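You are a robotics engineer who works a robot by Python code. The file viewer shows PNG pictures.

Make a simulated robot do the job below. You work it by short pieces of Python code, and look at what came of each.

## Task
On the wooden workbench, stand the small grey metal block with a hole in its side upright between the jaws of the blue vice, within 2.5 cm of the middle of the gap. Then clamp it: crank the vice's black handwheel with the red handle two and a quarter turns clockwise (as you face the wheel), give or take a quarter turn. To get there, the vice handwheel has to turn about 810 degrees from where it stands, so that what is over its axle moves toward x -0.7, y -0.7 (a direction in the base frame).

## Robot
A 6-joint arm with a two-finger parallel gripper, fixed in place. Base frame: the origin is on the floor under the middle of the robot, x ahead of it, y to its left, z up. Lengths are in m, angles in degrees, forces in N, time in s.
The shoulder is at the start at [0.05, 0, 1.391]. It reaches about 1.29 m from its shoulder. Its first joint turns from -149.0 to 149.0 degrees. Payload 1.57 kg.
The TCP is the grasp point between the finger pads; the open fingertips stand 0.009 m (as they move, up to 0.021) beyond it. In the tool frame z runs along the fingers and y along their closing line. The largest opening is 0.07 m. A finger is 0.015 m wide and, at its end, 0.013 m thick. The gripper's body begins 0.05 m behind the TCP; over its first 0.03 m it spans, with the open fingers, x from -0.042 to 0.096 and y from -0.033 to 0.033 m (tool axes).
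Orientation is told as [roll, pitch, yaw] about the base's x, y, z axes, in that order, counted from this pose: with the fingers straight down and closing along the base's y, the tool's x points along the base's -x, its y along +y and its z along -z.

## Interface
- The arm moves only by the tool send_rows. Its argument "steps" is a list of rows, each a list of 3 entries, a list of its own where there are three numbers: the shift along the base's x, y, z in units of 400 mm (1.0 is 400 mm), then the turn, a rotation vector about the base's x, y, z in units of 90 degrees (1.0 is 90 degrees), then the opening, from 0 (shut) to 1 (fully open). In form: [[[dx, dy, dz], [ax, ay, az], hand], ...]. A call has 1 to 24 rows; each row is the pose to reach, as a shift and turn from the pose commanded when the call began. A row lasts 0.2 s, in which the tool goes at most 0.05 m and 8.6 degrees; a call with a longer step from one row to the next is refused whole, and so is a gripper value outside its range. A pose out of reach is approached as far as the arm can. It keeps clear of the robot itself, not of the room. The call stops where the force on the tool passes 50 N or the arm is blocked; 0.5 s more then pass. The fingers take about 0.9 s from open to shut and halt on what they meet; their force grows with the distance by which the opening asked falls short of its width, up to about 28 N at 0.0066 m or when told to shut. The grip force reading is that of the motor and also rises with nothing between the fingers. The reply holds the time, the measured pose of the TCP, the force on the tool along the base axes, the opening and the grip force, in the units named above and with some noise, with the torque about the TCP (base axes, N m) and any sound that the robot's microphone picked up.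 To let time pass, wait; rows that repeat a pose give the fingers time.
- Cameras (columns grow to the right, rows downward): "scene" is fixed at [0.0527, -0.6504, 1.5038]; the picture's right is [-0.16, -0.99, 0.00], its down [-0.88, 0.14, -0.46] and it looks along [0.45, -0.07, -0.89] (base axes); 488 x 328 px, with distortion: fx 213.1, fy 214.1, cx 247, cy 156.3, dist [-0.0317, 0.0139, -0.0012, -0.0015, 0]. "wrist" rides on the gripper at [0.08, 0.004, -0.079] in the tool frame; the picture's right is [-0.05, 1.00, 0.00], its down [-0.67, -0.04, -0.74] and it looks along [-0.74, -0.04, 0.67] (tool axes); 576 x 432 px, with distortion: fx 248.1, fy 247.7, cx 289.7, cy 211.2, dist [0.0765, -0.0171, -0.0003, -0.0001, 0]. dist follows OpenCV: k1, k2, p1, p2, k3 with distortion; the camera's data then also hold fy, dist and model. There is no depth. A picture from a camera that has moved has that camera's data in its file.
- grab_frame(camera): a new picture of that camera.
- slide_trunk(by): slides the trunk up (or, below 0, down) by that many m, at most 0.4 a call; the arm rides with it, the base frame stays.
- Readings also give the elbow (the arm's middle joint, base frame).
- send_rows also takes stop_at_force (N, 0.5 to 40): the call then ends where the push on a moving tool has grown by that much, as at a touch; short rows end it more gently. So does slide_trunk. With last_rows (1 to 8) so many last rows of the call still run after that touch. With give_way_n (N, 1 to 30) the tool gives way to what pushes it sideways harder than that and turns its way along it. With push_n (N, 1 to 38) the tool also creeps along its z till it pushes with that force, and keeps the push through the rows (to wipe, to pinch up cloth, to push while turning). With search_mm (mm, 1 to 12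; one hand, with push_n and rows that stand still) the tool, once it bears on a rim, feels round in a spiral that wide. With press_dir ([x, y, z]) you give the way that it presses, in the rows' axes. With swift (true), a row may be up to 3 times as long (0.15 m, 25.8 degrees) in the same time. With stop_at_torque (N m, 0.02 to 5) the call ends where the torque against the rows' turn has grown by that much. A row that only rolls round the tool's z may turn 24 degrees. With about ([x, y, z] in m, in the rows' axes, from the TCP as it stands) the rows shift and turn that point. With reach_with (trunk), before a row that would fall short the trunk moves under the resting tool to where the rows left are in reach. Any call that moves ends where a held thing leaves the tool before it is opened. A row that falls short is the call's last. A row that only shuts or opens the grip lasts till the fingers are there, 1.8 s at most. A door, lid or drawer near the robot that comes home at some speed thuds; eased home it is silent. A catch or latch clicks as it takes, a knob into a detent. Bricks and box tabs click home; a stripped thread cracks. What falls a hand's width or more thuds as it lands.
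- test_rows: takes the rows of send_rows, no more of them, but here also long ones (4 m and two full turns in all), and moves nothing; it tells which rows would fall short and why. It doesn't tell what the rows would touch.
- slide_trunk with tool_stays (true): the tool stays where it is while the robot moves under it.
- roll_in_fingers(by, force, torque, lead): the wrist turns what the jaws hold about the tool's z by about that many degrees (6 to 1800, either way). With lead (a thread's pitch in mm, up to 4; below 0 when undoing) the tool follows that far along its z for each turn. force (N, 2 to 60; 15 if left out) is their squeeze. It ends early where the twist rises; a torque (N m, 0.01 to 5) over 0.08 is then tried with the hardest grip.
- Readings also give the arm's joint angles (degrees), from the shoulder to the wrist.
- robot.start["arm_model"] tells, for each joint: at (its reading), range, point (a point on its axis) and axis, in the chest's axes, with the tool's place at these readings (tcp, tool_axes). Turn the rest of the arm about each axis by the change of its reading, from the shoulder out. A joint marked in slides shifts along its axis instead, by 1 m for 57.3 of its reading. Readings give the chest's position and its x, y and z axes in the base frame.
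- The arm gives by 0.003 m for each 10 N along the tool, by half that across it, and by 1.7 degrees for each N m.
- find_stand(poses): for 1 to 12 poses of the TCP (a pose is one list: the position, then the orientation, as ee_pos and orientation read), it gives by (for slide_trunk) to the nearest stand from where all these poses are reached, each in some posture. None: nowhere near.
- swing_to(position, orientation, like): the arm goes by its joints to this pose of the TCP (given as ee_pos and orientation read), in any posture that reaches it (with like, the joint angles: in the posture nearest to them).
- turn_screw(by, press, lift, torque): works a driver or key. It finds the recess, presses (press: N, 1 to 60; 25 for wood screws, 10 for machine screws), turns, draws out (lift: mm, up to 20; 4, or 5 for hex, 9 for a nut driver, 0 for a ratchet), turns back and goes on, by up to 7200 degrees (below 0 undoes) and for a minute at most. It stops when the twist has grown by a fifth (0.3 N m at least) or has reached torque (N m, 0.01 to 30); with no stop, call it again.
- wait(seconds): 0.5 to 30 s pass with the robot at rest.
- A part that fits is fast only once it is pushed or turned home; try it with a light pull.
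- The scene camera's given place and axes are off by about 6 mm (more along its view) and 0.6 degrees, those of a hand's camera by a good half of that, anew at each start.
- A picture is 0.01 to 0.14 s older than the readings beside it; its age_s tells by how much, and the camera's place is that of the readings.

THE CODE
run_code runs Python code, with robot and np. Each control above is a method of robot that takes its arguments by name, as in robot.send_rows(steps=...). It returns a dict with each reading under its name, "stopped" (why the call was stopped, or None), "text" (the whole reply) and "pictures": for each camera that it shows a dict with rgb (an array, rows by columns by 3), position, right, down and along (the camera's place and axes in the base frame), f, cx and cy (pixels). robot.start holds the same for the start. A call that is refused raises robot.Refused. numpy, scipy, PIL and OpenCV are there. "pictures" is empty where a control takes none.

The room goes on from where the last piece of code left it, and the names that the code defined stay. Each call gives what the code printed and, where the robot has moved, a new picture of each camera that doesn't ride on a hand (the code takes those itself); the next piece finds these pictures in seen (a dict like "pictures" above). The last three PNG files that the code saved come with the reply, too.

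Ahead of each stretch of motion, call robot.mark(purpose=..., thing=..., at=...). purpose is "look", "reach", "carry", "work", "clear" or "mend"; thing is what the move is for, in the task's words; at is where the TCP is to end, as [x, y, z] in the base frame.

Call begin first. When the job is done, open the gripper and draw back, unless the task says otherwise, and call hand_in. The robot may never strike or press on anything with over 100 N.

Request:
begin()

```text
The code runs in /workdir/runs/start0.
time: 0.0
ee_pos: [0.3664, -0.5666, 1.2042]
orientation: [-0.1, 0.0, 0.0]
wrist_force: [0.5, -0.1, -0.7]
ft_torque: [0.02, 0.02, -0.02]
finger_gap: 0.0699
gripper_force: 0.0
joint angles: [60.9, 0.0, 5.0, 4.7, 0.0, -90.0, -60.9]
elbow: [0.3129, -0.4806, 1.3914]
trunk travel left (down, up): [-0.886, 0.084]
chest position: [0.0004, 0.0005, 1.3908]
chest axes: [[1.0, 0.0, 0.0], [0.0, 1.0, 0.0], [0.0, 0.0, 1.0]]
at 0 s; pictures: scene
```

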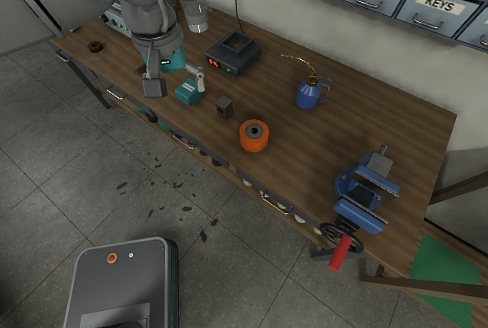

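```python
from PIL import Image
import cv2, json
print({k:v for k,v in robot.start.items() if k not in ('pictures',)})
s=robot.grab_frame(camera='scene'); w=robot.grab_frame(camera='wrist')
S=s['pictures']['scene']; W=w['pictures']['wrist']
print({k:v for k,v in S.items() if k!='rgb'});print({k:v for k,v in W.items() if k!='rgb'})
Image.fromarray(S['rgb']).resize((1464,984),Image.LANCZOS).save('s0.png')
Image.fromarray(W['rgb']).resize((1152,864),Image.LANCZOS).save('w0.png')
```

```text
{'stopped': None, 'text': 'time: 0.0\nee_pos: [0.3664, -0.5666, 1.2042]\norientation: [-0.1, 0.0, 0.0]\nwrist_force: [0.5, -0.1, -0.7]\nft_torque: [0.02, 0.02, -0.02]\nfinger_gap: 0.0699\ngripper_force: 0.0\njoint angles: [60.9, 0.0, 5.0, 4.7, 0.0, -90.0, -60.9]\nelbow: [0.3129, -0.4806, 1.3914]\ntrunk travel left (down, up): [-0.886, 0.084]\nchest position: [0.0004, 0.0005, 1.3908]\nchest axes: [[1.0, 0.0, 0.0], [0.0, 1.0, 0.0], [0.0, 0.0, 1.0]]', 'time': 0.0, 'ee_pos': [0.3664, -0.5666, 1.2042], 'orientation': [-0.1, 0.0, 0.0], 'wrist_force': [0.5, -0.1, -0.7], 'ft_torque': [0.02, 0.02, -0.02], 'finger_gap': 0.0699, 'gripper_force': 0.0, 'joint angles': [60.9, 0.0, 5.0, 4.7, 0.0, -90.0, -60.9], 'elbow': [0.3129, -0.4806, 1.3914], 'trunk travel left (down, up)': [-0.886, 0.084], 'chest position': [0.0004, 0.0005, 1.3908], 'chest axes': [[1.0, 0.0, 0.0], [0.0, 1.0, 0.0], [0.0, 0.0, 1.0]], 'arm_model': {'at': [60.85, 0.0, 5.0, 4.7, 0.0, -90.0, -60.85], 'range': [[-147.0, 147.0], [0.0, 0.0], [0.0, 18.0], [0.0, 18.0], [-164.0, 164.0], [-115.0, 115.0], [-172.0, 172.0]], 'point': [[0.05, 0.0, -0.1098], [0.05, 0.0, 0.0002], [0.2678, -0.3906, 0.0002], [0.3175, -0.4796, 0.0002], [0.3175, -0.4796, 0.0002], [0.3662, -0.5669, 0.0002], [0.3662, -0.5669, -0.0648]], 'axis': [[0.0, 0.0, -1.0], [0.0, 0.0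, 0.0], [0.487, -0.8734, 0.0], [0.487, -0.8734, 0.0], [0.487, -0.8734, 0.0], [-0.8734, -0.487, 0.0001], [-0.0001, 0.0, -1.0]], 'slides': [False, False, True, True, False, False, False], 'tcp': [0.3662, -0.567, -0.1859], 'tool_axes': [[-1.0, 0.0001, 0.0001], [0.0, 1.0, 0.0], [-0.0001, 0.0, -1.0]]}}
{'position': array([ 0.0527, -0.6504,  1.5038]), 'right': array([-0.1571, -0.9876,  0.    ]), 'down': array([-0.8778,  0.1397, -0.4582]), 'along': array([ 0.4525, -0.072 , -0.8889]), 'f': 213.1, 'cx': 247.0, 'cy': 156.3, 'fy': 214.1, 'dist': array([-0.0317,  0.0139, -0.0012, -0.0015,  0.    ]), 'model': 'radial', 'age_s': 0.062}
{'position': array([ 0.2856, -0.5623,  1.2854]), 'right': array([ 5.380e-02,  9.986e-01, -3.000e-04]), 'down': array([ 0.6662, -0.0357,  0.745 ]), 'along': array([ 0.7438, -0.0402, -0.6671]), 'f': 248.1, 'cx': 289.7, 'cy': 211.2, 'fy': 247.7, 'dist': array([ 0.0765, -0.0171, -0.0003, -0.0001,  0.    ]), 'model': 'radial', 'age_s': 0.04}
at 0 s; pictures: s0.png, w0.png
```

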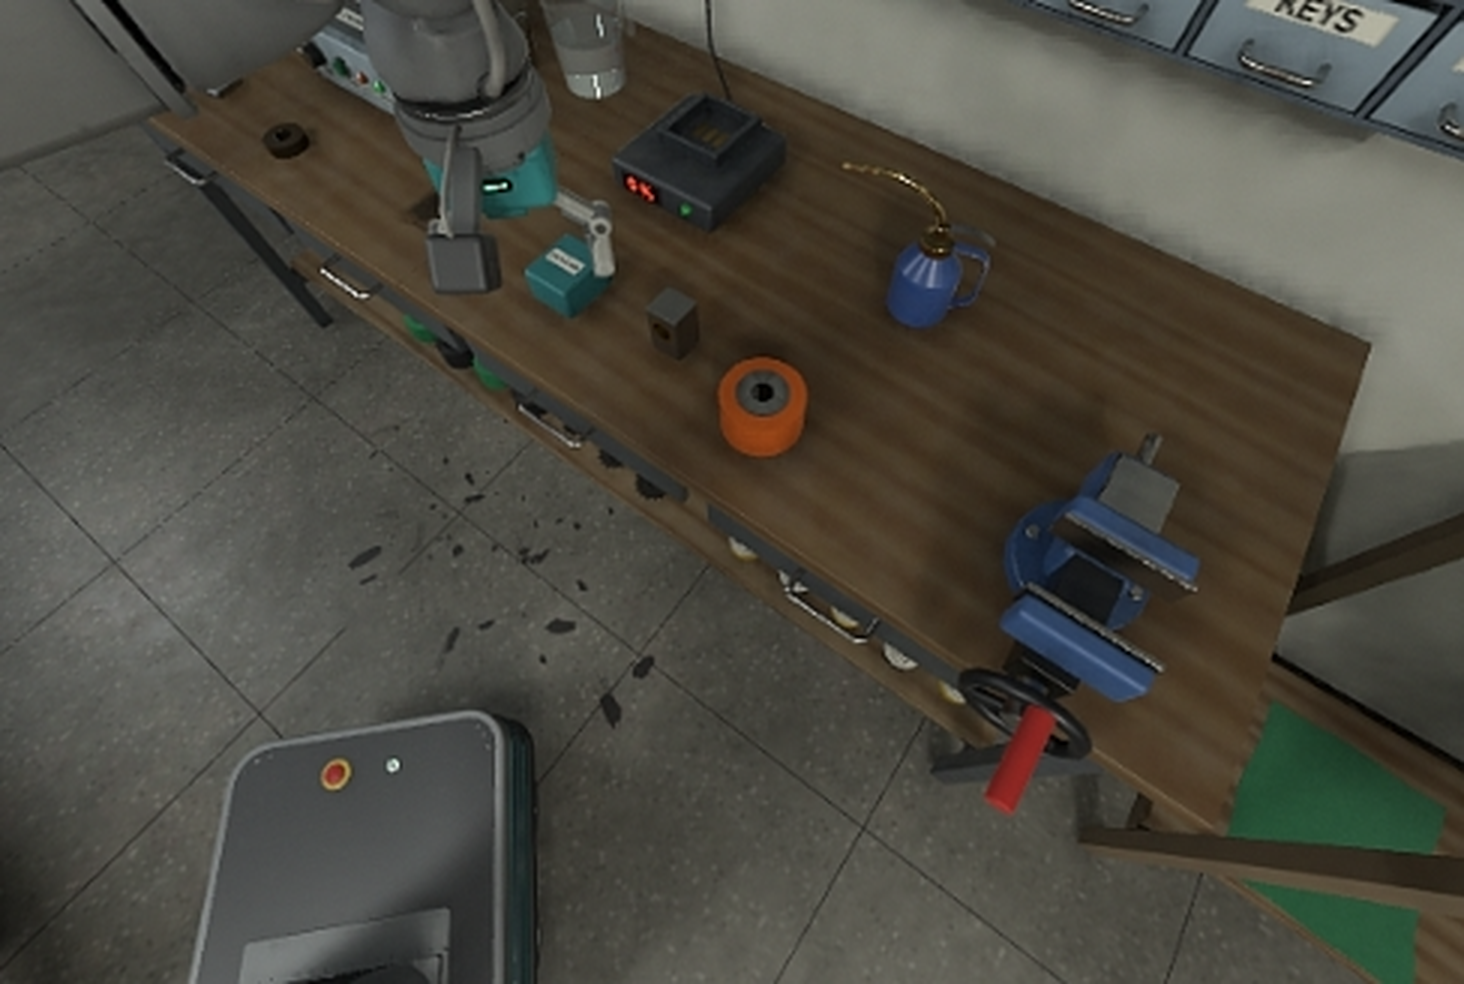

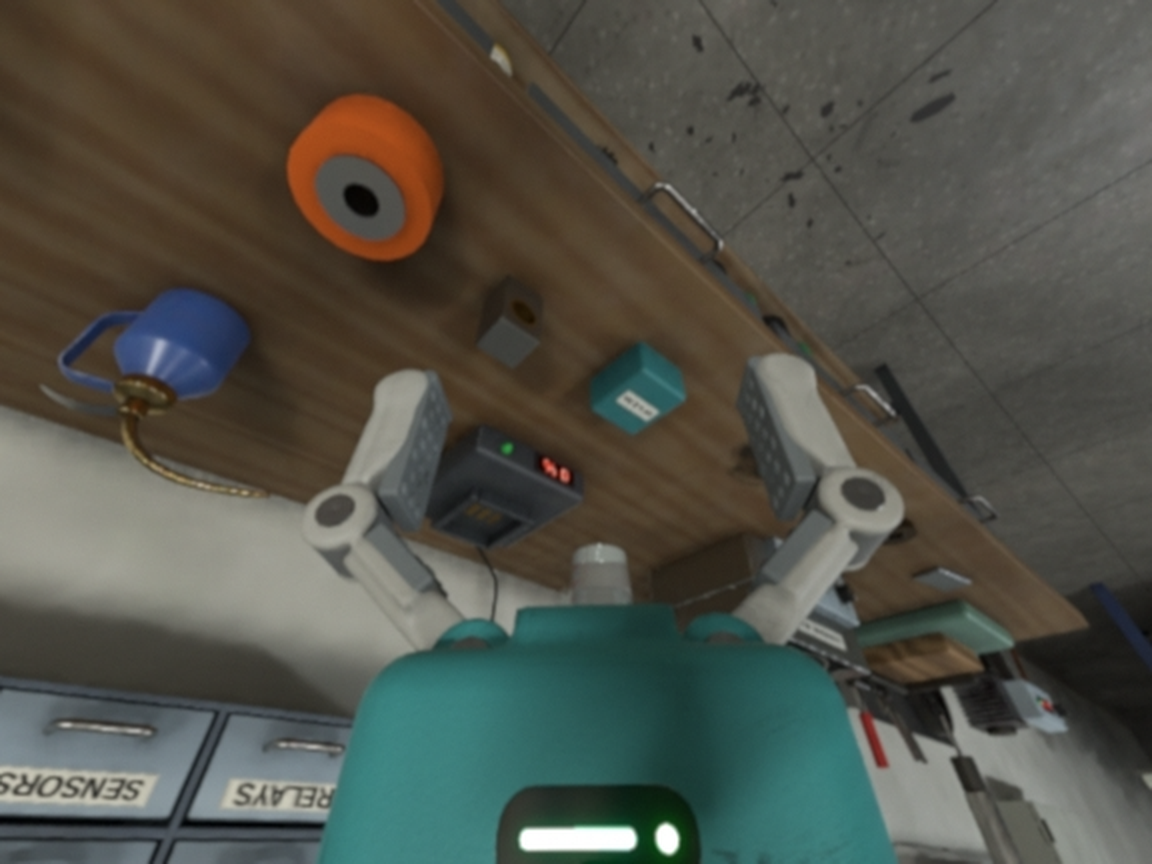

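```python
def avg(cam,n=8):
    ims=[]
    for i in range(n):
        p=robot.grab_frame(camera=cam)['pictures'][cam]; ims.append(p['rgb'].astype(float))
    p=dict(p); p['rgb']=np.mean(ims,0); return p
def K(p): return np.array([[p['f'],0,p['cx']],[0,p['fy'],p['cy']],[0,0,1.]])
def Rc(p):
    R=np.array([p['right'],p['down'],p['along']],float); U,_,V=np.linalg.svd(R); return U@V
def ray(p,u,v):
    x=cv2.undistortPointsIter(np.array([[[u,v]]],float),K(p),np.array(p['dist'],float),None,None,(3,100,1e-10))[0,0]
    d=Rc(p).T@np.array([x[0],x[1],1]); return np.array(p['position'],float),d/np.linalg.norm(d)
def proj(p,P):
    P=np.atleast_2d(np.array(P,float)); X=(P-p['position'])@Rc(p).T
    return cv2.projectPoints(X,np.zeros(3),np.zeros(3),K(p),np.array(p['dist'],float))[0][:,0]
def onz(p,u,v,z):
    o,d=ray(p,u,v); return o+d*(z-o[2])/d[2]
def tri(*rs):
    A=np.zeros((3,3));b=np.zeros(3)
    for o,d in rs:
        M=np.eye(3)-np.outer(d,d);A+=M;b+=M@o
    P=np.linalg.solve(A,b); return P,[np.linalg.norm(np.cross(P-o,d)) for o,d in rs]
from PIL import ImageDraw
def zoom(p,box,name,k=10,gam=0.7,pts=None,step=10,lines=None):
    x0,y0,x1,y1=box
    a=np.clip(255*(np.array(p['rgb'],float)/255)**gam,0,255).astype(np.float32)[y0:y1,x0:x1]
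    a=cv2.resize(a,None,fx=k,fy=k,interpolation=cv2.INTER_CUBIC)
    im=Image.fromarray(np.clip(a,0,255).astype(np.uint8)); d=ImageDraw.Draw(im)
    f=lambda u,v:((u-x0+.5)*k-.5,(v-y0+.5)*k-.5)
    for u in range(-(-x0//step)*step,x1,step):
        X=f(u,0)[0]; d.line([X,0,X,8],fill='yellow'); d.text((X+2,8),str(u),fill='yellow')
        for v in range(-(-y0//step)*step,y1,step):
            X,Y=f(u,v); d.ellipse([X-1,Y-1,X+1,Y+1],fill='yellow')
    for v in range(-(-y0//step)*step,y1,step):
        Y=f(0,v)[1]; d.line([0,Y,8,Y],fill='yellow'); d.text((10,Y-5),str(v),fill='yellow')
    if pts is not None:
        for u,v in pts:
            X,Y=f(u,v); d.ellipse([X-2,Y-2,X+2,Y+2],outline='lime')
    if lines is not None:
        for L in lines: d.line([f(u,v) for u,v in L],fill='lime')
    im.save(name)
np.set_printoptions(precision=4,suppress=True)
S0=avg('scene');W0=avg('wrist')
zoom(S0,(165,65,280,160),'a.png',10)
zoom(W0,(135,35,355,225),'b.png',6)
zoom(S0,(305,135,415,280),'c.png',9)
```

```text
at 0 s; pictures: a.png, b.png, c.png
```

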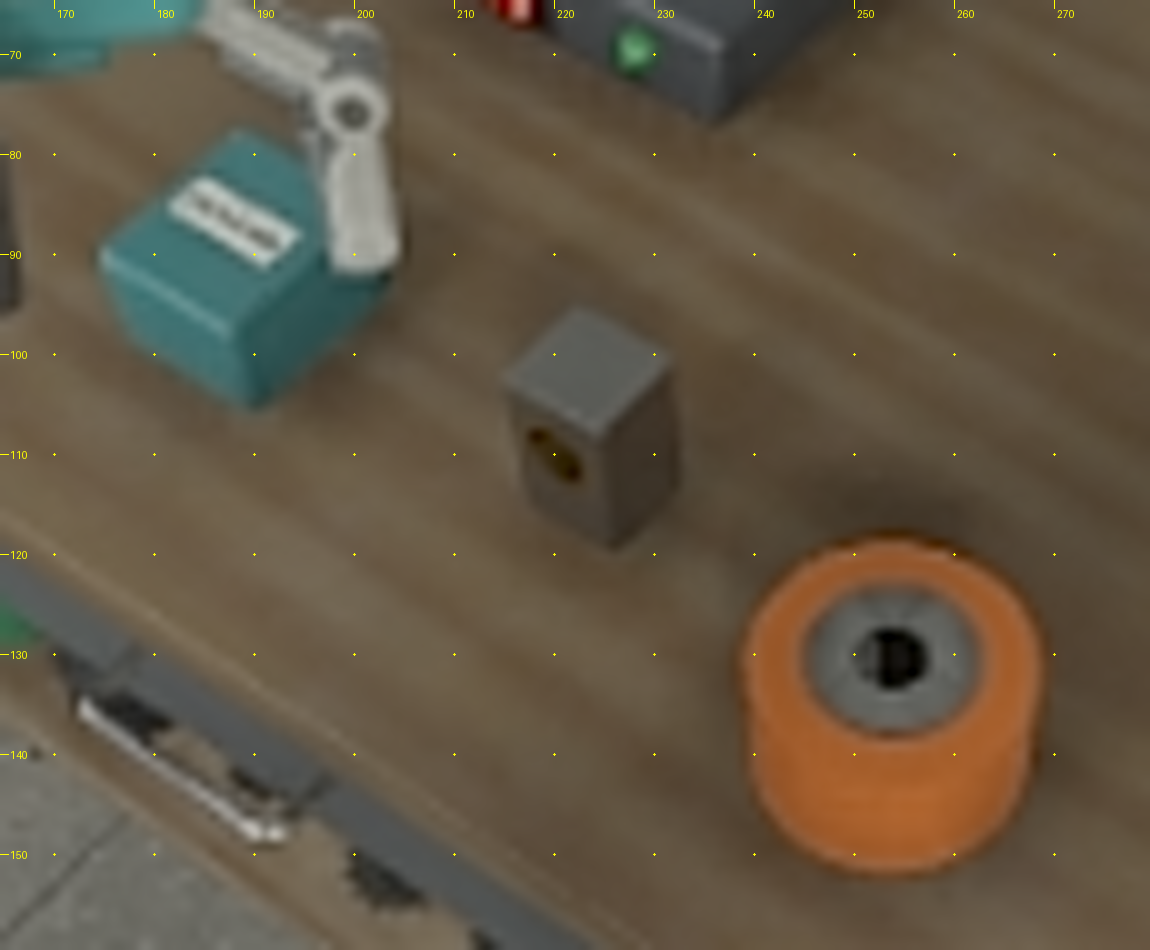

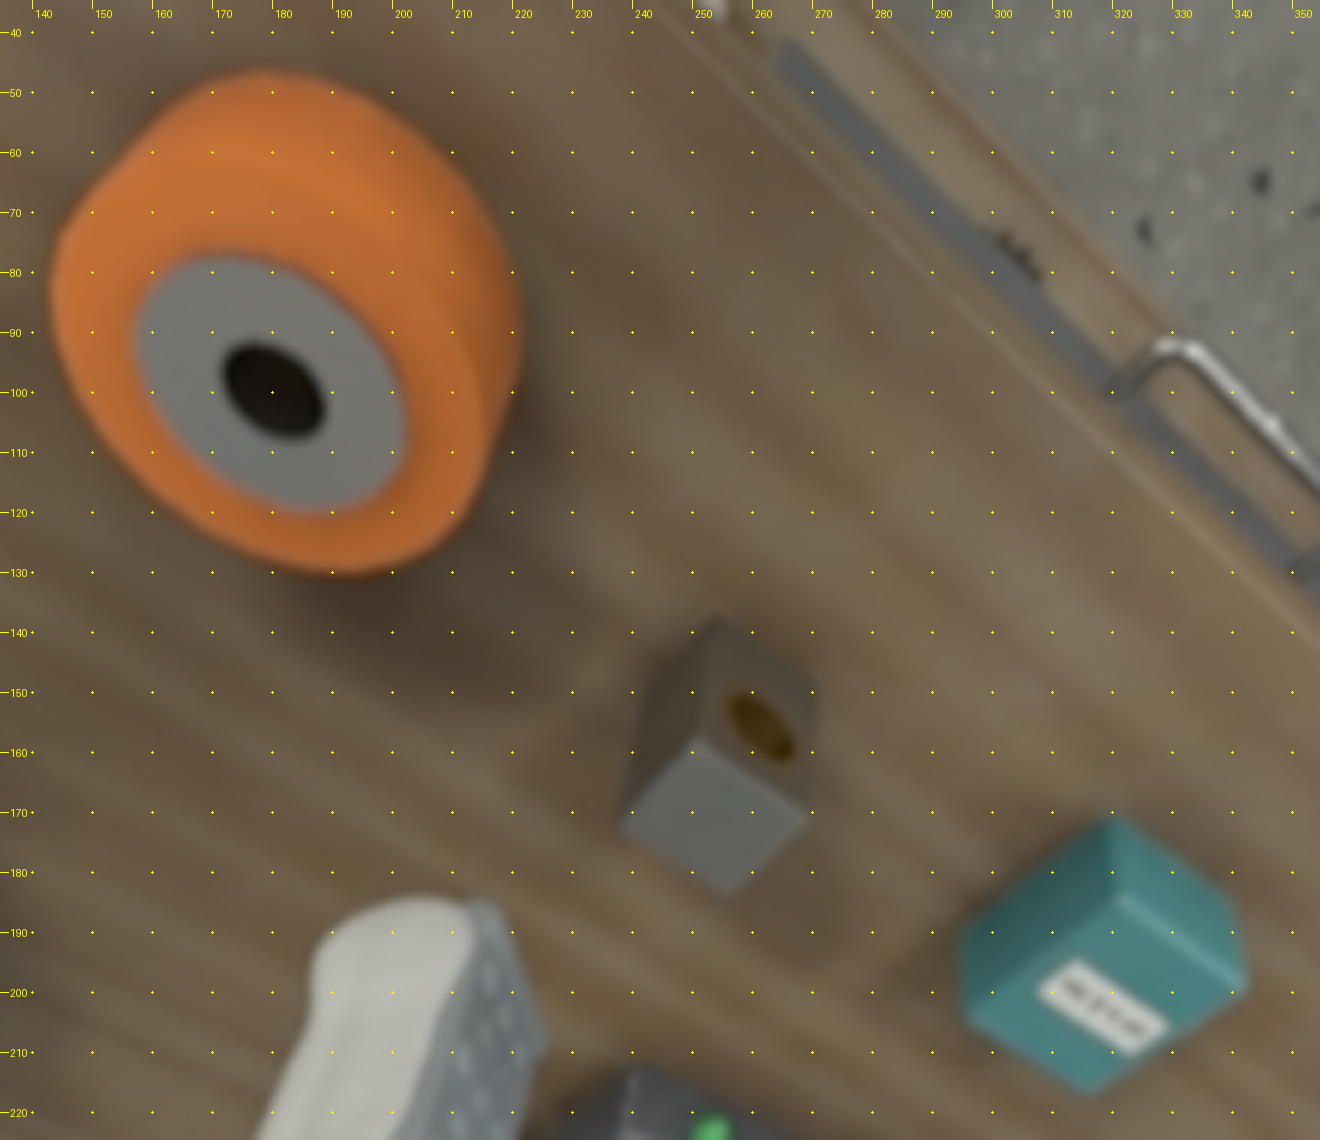

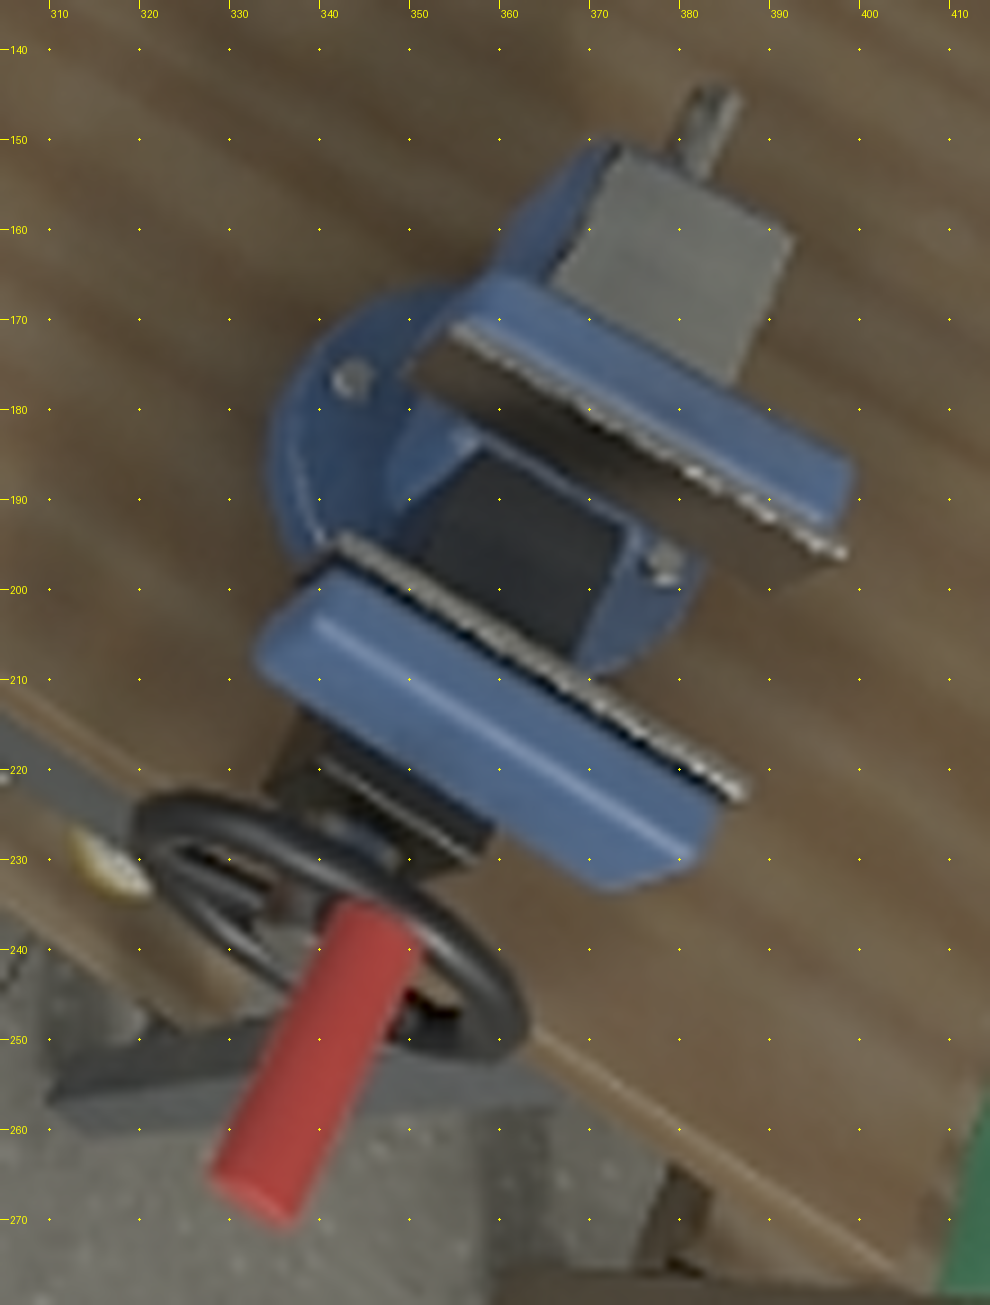

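```python
pairs={'far':((222.7,95.2),(255.8,184.2)),'right':((231.7,100.2),(237.7,172.2)),'near':((224.2,108),(251,157.7)),'left':((215,102.6),(269.2,171)),
'bnear':((226,119.7),(254,137)),'bleft':((217.3,114.5),(271,149)),'hole':((220,110),(261.3,155.6)),'roll':((253.8,130.3),(180.2,99.7)),'led':((228,69.5),(253.3,223.5)),'tealnear':((187.5,98),(321,184)),'tealbot':((190,105.5),(320.5,170)),'label':((188,86.8),(318.3,202.4))}
for k,(a,b) in pairs.items():
    print(k,*tri(ray(S0,*a),ray(W0,*b)))
for z in (0.95,):
    for uv in [(165,116),(218.5,152),(305,211),(362,248.5),(404,275),(49,40),(456,114),(409,280)]:
        print(uv,onz(S0,*uv,z))
```

```text
far [ 0.6227 -0.6498  0.9053] [np.float64(0.0002723920050328854), np.float64(0.00027239200503287683)]
right [ 0.5883 -0.6793  0.9093] [np.float64(0.0009373892046733446), np.float64(0.0009373892046733262)]
near [ 0.5564 -0.6482  0.9093] [np.float64(0.0012738588487016015), np.float64(0.0012738588487015545)]
left [ 0.5889 -0.6184  0.9076] [np.float64(0.00033596815901012773), np.float64(0.0003359681590101566)]
bnear [ 0.5539 -0.6485  0.8447] [np.float64(0.0013133114151164709), np.float64(0.00131331141511642)]
bleft [ 0.5828 -0.618   0.8456] [np.float64(0.0015777757856212263), np.float64(0.0015777757856212829)]
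hole [ 0.5659 -0.6321  0.8904] [np.float64(0.0011022343433345807), np.float64(0.0011022343433345436)]
roll [ 0.4505 -0.7367  0.9047] [np.float64(0.0006332017442580805), np.float64(0.0006332017442578244)]
led [ 0.7976 -0.6873  0.8671] [np.float64(0.0010040297862363792), np.float64(0.0010040297862366748)]
tealnear [ 0.6562 -0.5137  0.8768] [np.float64(0.0006276279373485275), np.float64(0.0006276279373484797)]
tealbot [ 0.6477 -0.5136  0.8411] [np.float64(0.00245318490619282), np.float64(0.0024531849061930474)]
label [ 0.7156 -0.5174  0.8758] [np.float64(0.0006953337133031393), np.float64(0.0006953337133032045)]
(165, 116) [ 0.5212 -0.4552  0.95  ]
(218.5, 152) [ 0.3619 -0.6143  0.95  ]
(305, 211) [ 0.1538 -0.8191  0.95  ]
(362, 248.5) [ 0.0436 -0.9313  0.95  ]
(404, 275) [-0.0263 -1.0058  0.95  ]
(49, 40) [0.9937 0.0276 0.95  ]
(456, 114) [ 0.3799 -1.408   0.95  ]
(409, 280) [-0.0376 -1.0123  0.95  ]
at 0 s; pictures: none, as the robot has not moved
```

```python
for rows in ([[[0.15/.4,-0.06/.4,-0.03/.4],[0,0,-.5],1]],[[[0.15/.4,-0.06/.4,-0.12/.4],[0,0,-.5],1]],[[[0.19/.4,-0.08/.4,-0.3/.4],[0,0,-.5],1]]):
    r=robot.test_rows(steps=rows); print(r['text']); print()
print(robot.find_stand(poses=[[0.55,-0.65,0.92,0,0,-45]]))
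for z in (0.98,1.02,1.06):
    print(z,[onz(S0,*uv,z)[:2] for uv in [(354.5,171.3),(398.3,196.8),(342.8,193.7),(387.8,222)]])
```

```text
would fall short: row 1 (row 1: the arm can't take that pose from this posture; short by 0.155 m and 43.0 degrees; no clear posture reaches the last pose from here; with reach_with the robot looks for a place from which the rows are in reach)

would fall short: row 1 (row 1: the arm can't take that pose from this posture; short by 0.2 m and 45.0 degrees; no clear posture reaches the last pose from here; with reach_with the robot looks for a place from which the rows are in reach)

would fall short: row 1 (row 1: the arm can't take that pose from this posture; short by 0.363 m and 44.0 degrees; the last pose is in reach with the trunk moved by -0.3 m; with reach_with the robot looks for a place from which the rows are in reach)

{'stopped': None, 'text': 'by: None', 'by': None, 'pictures': {}}
0.98 [array([ 0.229 , -0.9717]), array([ 0.1436, -1.0569]), array([ 0.1749, -0.918 ]), array([ 0.0895, -1.0018])]
1.02 [array([ 0.2155, -0.9472]), array([ 0.1367, -1.0259]), array([ 0.1656, -0.8976]), array([ 0.0867, -0.9749])]
1.06 [array([ 0.2021, -0.9227]), array([ 0.1297, -0.9948]), array([ 0.1563, -0.8772]), array([ 0.0839, -0.9481])]
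at 0 s; pictures: scene
```

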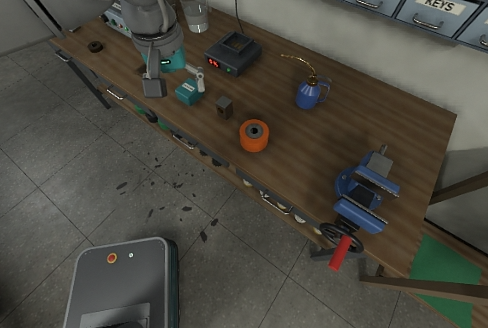

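```python
def T(rows):
    r=robot.test_rows(steps=rows); print(r['text']); return r
r=T([[[0.15/.4,-0.06/.4,0],[0,0,-.5],1]]); print(r)
for dz in (0.002,0.005,0.01,0.02,-0.002,-0.005,-0.01,-0.02):
    print(dz); T([[[0,0,dz/.4],[0,0,0],1]])
T([[[0,0,-0.005*i/.4],[0,0,0],1] for i in range(1,21)])
T([[[0.01*i/.4,0,-0.01*i/.4],[0,0,0],1] for i in range(1,21)])
for z in (0.9,0.904,0.91,0.92,0.93,0.94,0.954,1.0,1.004,1.104):
    print(z,robot.find_stand(poses=[[0.55,-0.65,z,0,0,-45]])['text'])
```

```text
every row is in reach
{'stopped': None, 'text': 'every row is in reach', 'every row is in reach': '', 'pictures': {}}
0.002
every row is in reach
0.005
would fall short: row 1 (row 1: the arm can't take that pose from this posture; short by 0.005 m and 0.0 degrees; no clear posture reaches the last pose from here; it does with the tool turned by [-15.0, 0.0, 0.0] degrees about the base axes; with reach_with the robot looks for a place from which the rows are in reach)
0.01
would fall short: row 1 (row 1: the arm can't take that pose from this posture; short by 0.01 m and 0.0 degrees; no clear posture reaches the last pose from here; with reach_with the robot looks for a place from which the rows are in reach)
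0.02
would fall short: row 1 (row 1: the arm can't take that pose from this posture; short by 0.02 m and 0.0 degrees; no clear posture reaches the last pose from here; with reach_with the robot looks for a place from which the rows are in reach)
-0.002
every row is in reach
-0.005
would fall short: row 1 (row 1: the arm can't take that pose from this posture; short by 0.005 m and 0.0 degrees; no clear posture reaches the last pose from here; with reach_with the robot looks for a place from which the rows are in reach)
-0.01
would fall short: row 1 (row 1: the arm can't take that pose from this posture; short by 0.01 m and 0.0 degrees; no clear posture reaches the last pose from here; with reach_with the robot looks for a place from which the rows are in reach)
-0.02
would fall short: row 1 (row 1: the arm can't take that pose from this posture; short by 0.02 m and 0.0 degrees; no clear posture reaches the last pose from here; with reach_with the robot looks for a place from which the rows are in reach)
would fall short: row 1, 2, 3, 4, 5, 6, 7, 8, 9, 10, 11, 12, 13, 14, 15, 16, 17, 18, 19, 20 (row 1: the arm can't take that pose from this posture; short by 0.005 m and 0.0 degrees; the last pose is in reach with the trunk moved by -0.1 m; with reach_with the robot looks for a place from which the rows are in reach)
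would fall short: row 1, 2, 3, 4, 5, 6, 7, 8, 9, 10, 11, 12, 13, 14, 15, 16, 17, 18, 19, 20 (row 1: the arm can't take that pose from this posture; short by 0.013 m and 0.0 degrees; the last pose is in reach with the trunk moved by -0.2 m; with reach_with the robot looks for a place from which the rows are in reach)
0.9 by: None
0.904 by: -0.3
0.91 by: None
0.92 by: None
0.93 by: None
0.94 by: None
0.954 by: None
1.0 by: None
1.004 by: -0.2
1.104 by: -0.1
at 0 s; pictures: scene
```

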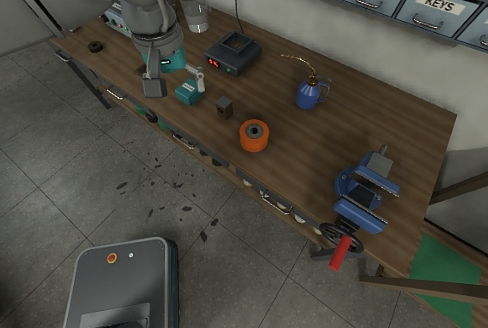

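```python
def rect(p,z,x0,x1,y0,y1,res):
    xs=np.arange(x1,x0,-res); ys=np.arange(y1,y0,-res)
    X,Y=np.meshgrid(xs,ys,indexing='ij'); P=np.stack([X,Y,np.full_like(X,z)],-1).reshape(-1,3)
    uv=proj(p,P).reshape(len(xs),len(ys),2).astype(np.float32)
    return cv2.remap(np.array(p['rgb'],np.float32),uv[...,0],uv[...,1],cv2.INTER_CUBIC)
A=rect(S0,0,0.3,1.5,-0.8,0.6,0.002);B=rect(W0,0,0.3,1.5,-0.8,0.6,0.002)
Image.fromarray(np.clip(np.hstack([A,B])*1.8,0,255).astype(np.uint8)).save('a.png')
zoom(S0,(30,0,345,130),'b.png',5,step=20)
zoom(W0,(10,130,560,330),'c.png',3,step=20)
```

```text
at 0 s; pictures: a.png, b.png, c.png
```

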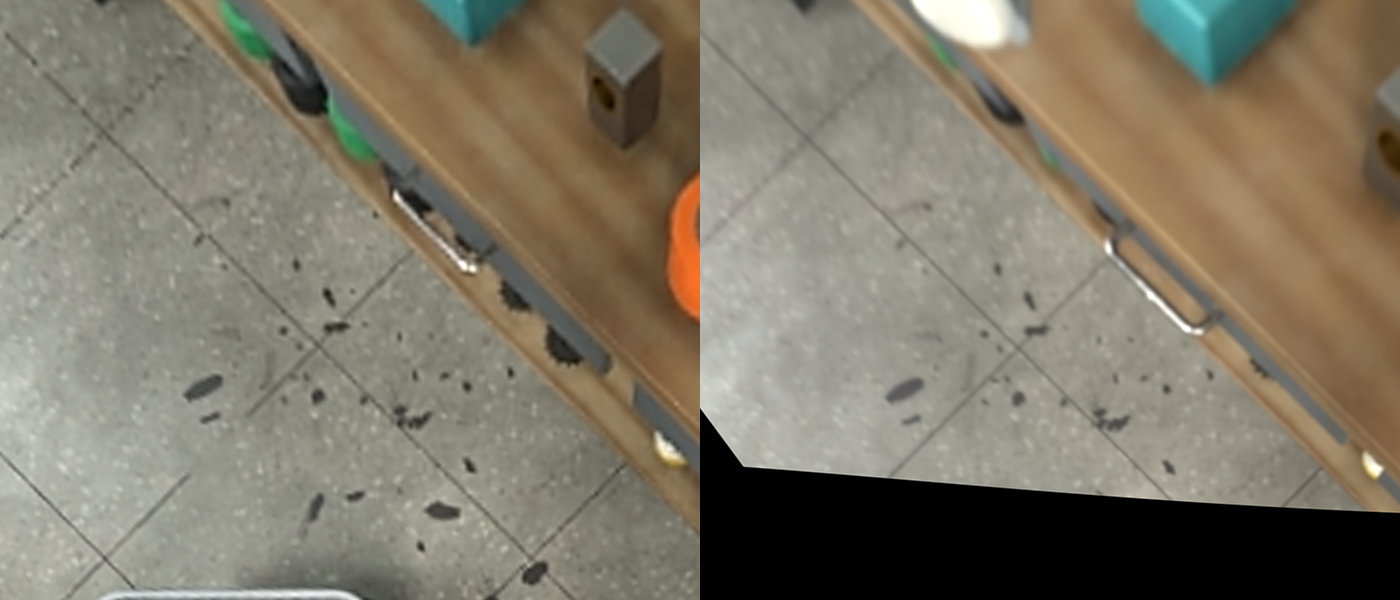

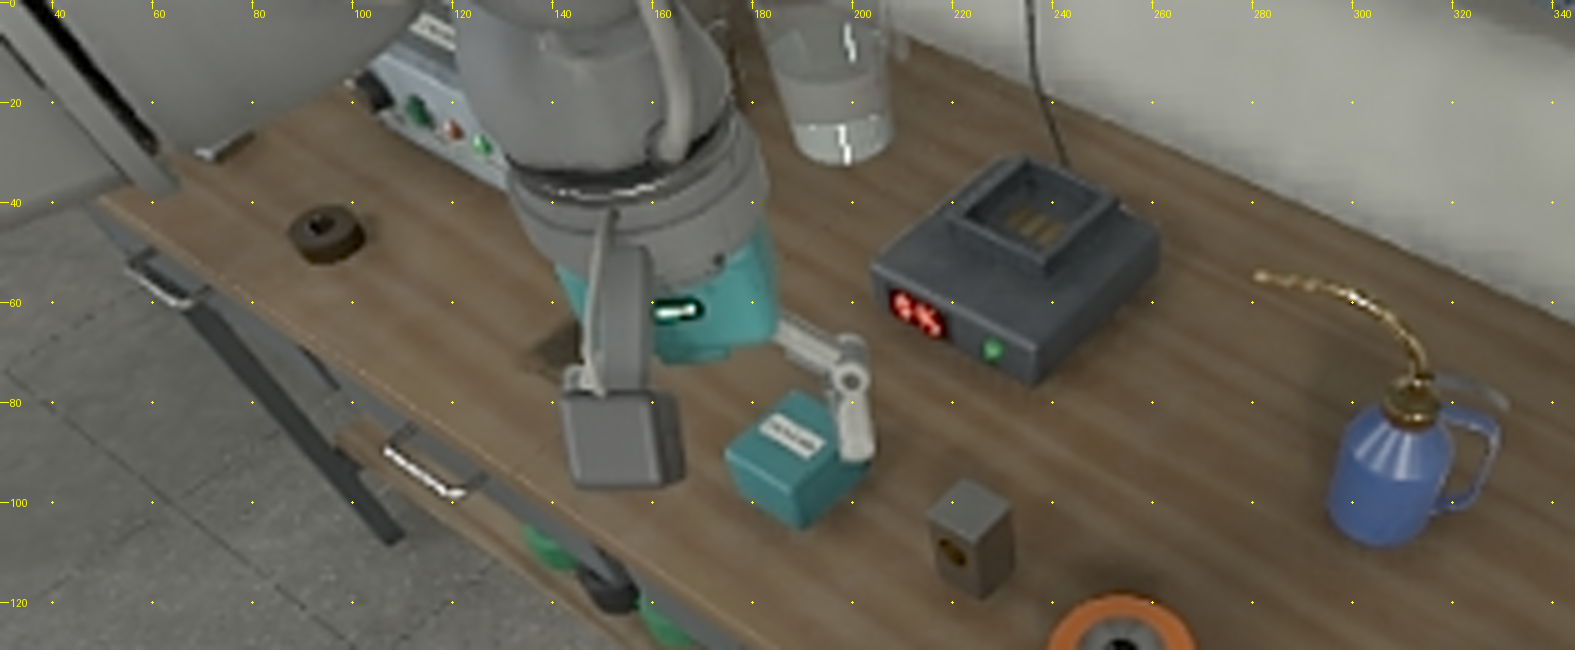

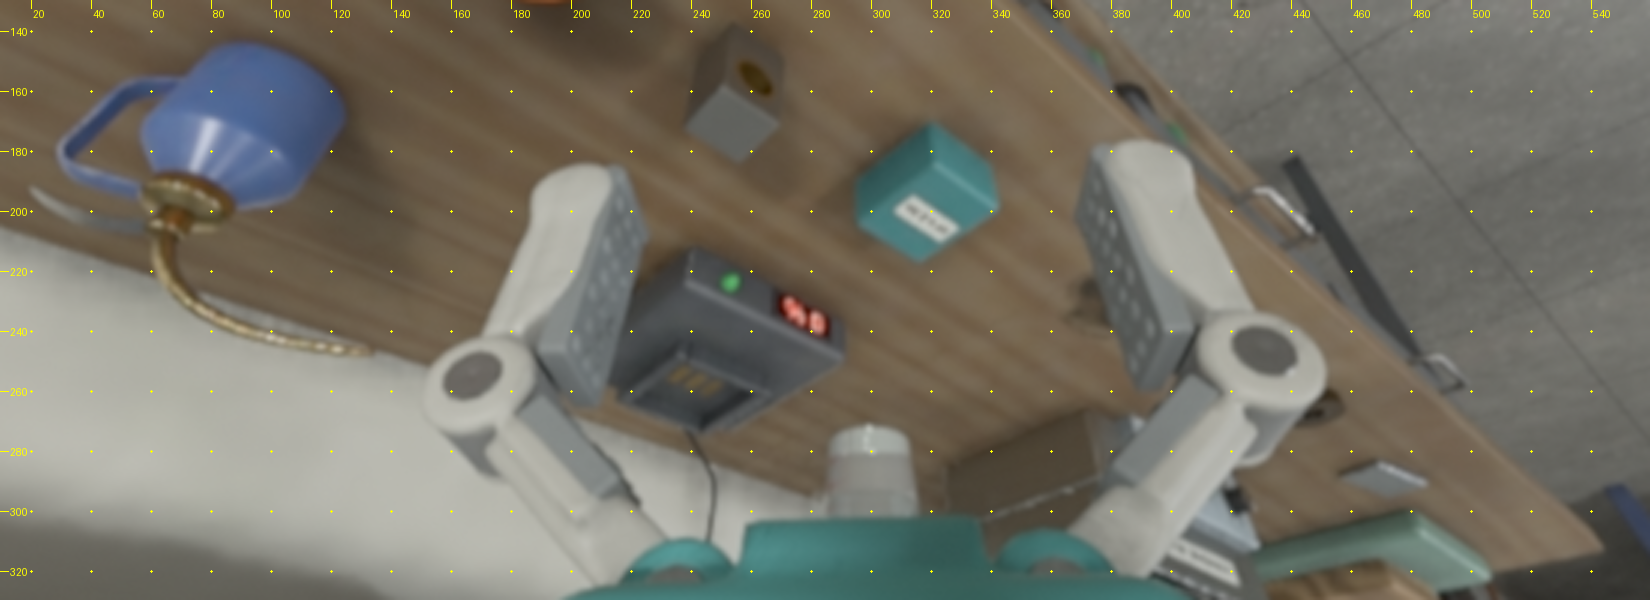

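```python
from scipy.spatial.transform import Rotation as Rot
R0=np.diag([-1.,1,-1])
def Rtool(o): return Rot.from_euler('xyz',o,degrees=True).as_matrix()@R0
def ease(n):
    t=np.arange(1,n+1)/n; return 0.5*(t+ (3*t*t-2*t**3)) if n>2 else t
def line(d,rv=(0,0,0),g=1,n=None,**kw):
    d=np.array(d,float);rv=np.array(rv,float)
    if n is None: n=int(max(1,np.ceil(1.27*max(np.linalg.norm(d)/0.045,np.linalg.norm(rv)/8.2))))
    rows=[[list(d*s/.4),list(rv*s/90),g] for s in ease(n)]
    global last
    last=robot.send_rows(steps=rows,**kw); print(last['text']); return last
def trunk(by,**kw):
    global last
    last=robot.slide_trunk(by=by,**kw); print(last['text']); return last
robot.mark(purpose='reach',thing='small grey metal block',at=[0.585,-0.648,0.90])
line([0.583-0.3664,-0.647+0.5666,0],[0,0,-45])
W1=avg('wrist');st1=last
Image.fromarray(W1['rgb'].astype(np.uint8)).resize((1152,864),Image.LANCZOS).save('a.png')
```

```text
time: 1.8
ee_pos: [0.5818, -0.6482, 1.2038]
orientation: [-0.2, 0.3, -45.2]
wrist_force: [1.3, 0.3, 0.6]
ft_torque: [0.03, 0.02, 0.01]
finger_gap: 0.0699
gripper_force: 0.1
joint angles: [50.5, 0.0, 10.4, 10.2, -0.2, -90.2, -5.3]
elbow: [0.5208, -0.5697, 1.3912]
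joints allow a turn about the tool's z of: [170.0, -160.0]
trunk travel left (down, up): [-0.886, 0.084]
chest position: [0.0009, 0.0002, 1.3908]
chest axes: [[1.0, 0.0, -0.0004], [0.0, 1.0, 0.0002], [0.0004, -0.0002, 1.0]]
at 2 s; pictures: scene, a.png
```

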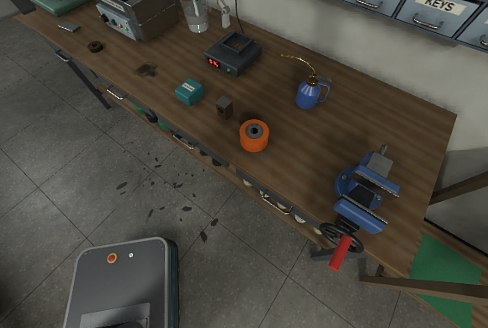

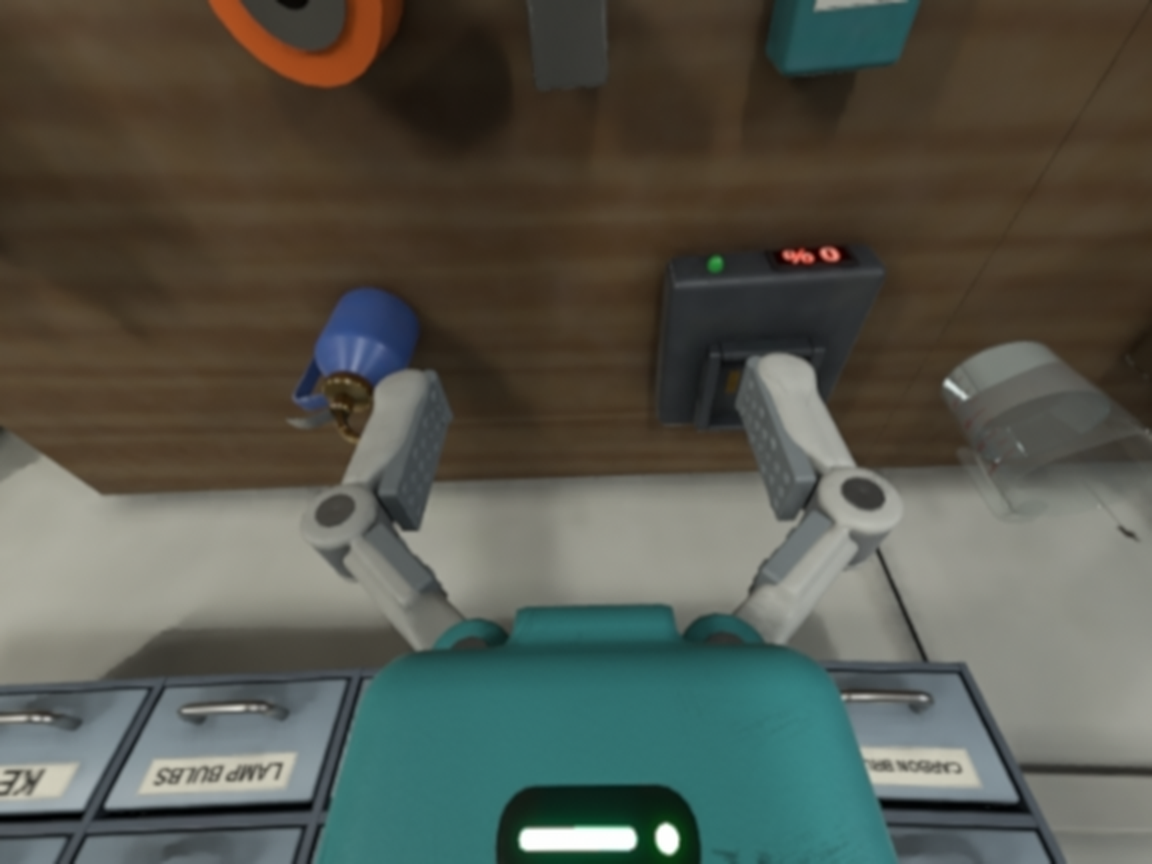

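```python
zoom(W1,(240,0,460,160),'a.png',6)
for k,(a,b) in {'far':((255.8,184.2),(303.3,42)),'right':((237.7,172.2),(268,44.5)),'led':((253.3,223.5),(357.5,132))}.items():
    print(k,*tri(ray(W0,*a),ray(W1,*b)))
```

```text
far [ 0.6026 -0.6447  0.9283] [np.float64(5.8261340382090335e-05), np.float64(5.826134038198023e-05)]
right [ 0.5728 -0.6743  0.9273] [np.float64(0.0009506797716034493), np.float64(0.0009506797716037449)]
led [ 0.7739 -0.6822  0.8853] [np.float64(0.00036604267314140564), np.float64(0.0003660426731413923)]
at 2 s; pictures: a.png
```

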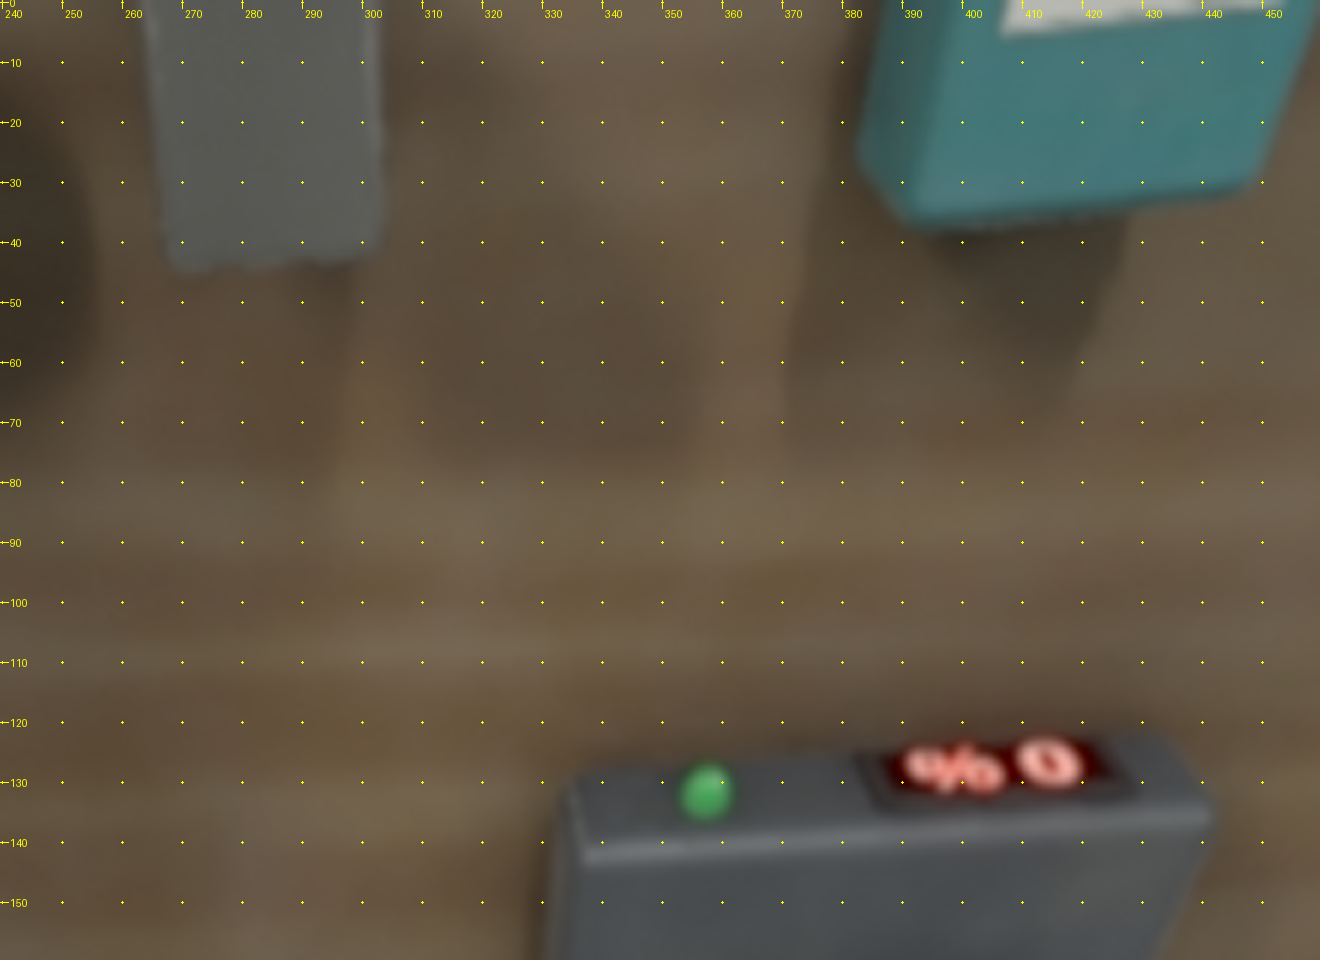

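```python
trunk(-0.225)
W2=avg('wrist');st2=last
zoom(W2,(130,0,460,280),'a.png',4)
```

```text
time: 4.9
ee_pos: [0.5835, -0.6465, 0.9793]
orientation: [0.0, 0.1, -45.0]
wrist_force: [0.7, -0.6, 0.0]
ft_torque: [-0.01, 0.02, 0.01]
finger_gap: 0.0699
gripper_force: 0.0
joint angles: [50.5, 0.0, 10.4, 10.1, -0.1, -90.1, -5.6]
elbow: [0.5194, -0.571, 1.1655]
trunk travel left (down, up): [-0.661, 0.309]
chest position: [0.0013, -0.0013, 1.1671]
chest axes: [[1.0, 0.0, -0.0001], [0.0, 1.0, 0.0], [0.0001, 0.0, 1.0]]
at 5 s; pictures: scene, a.png
```

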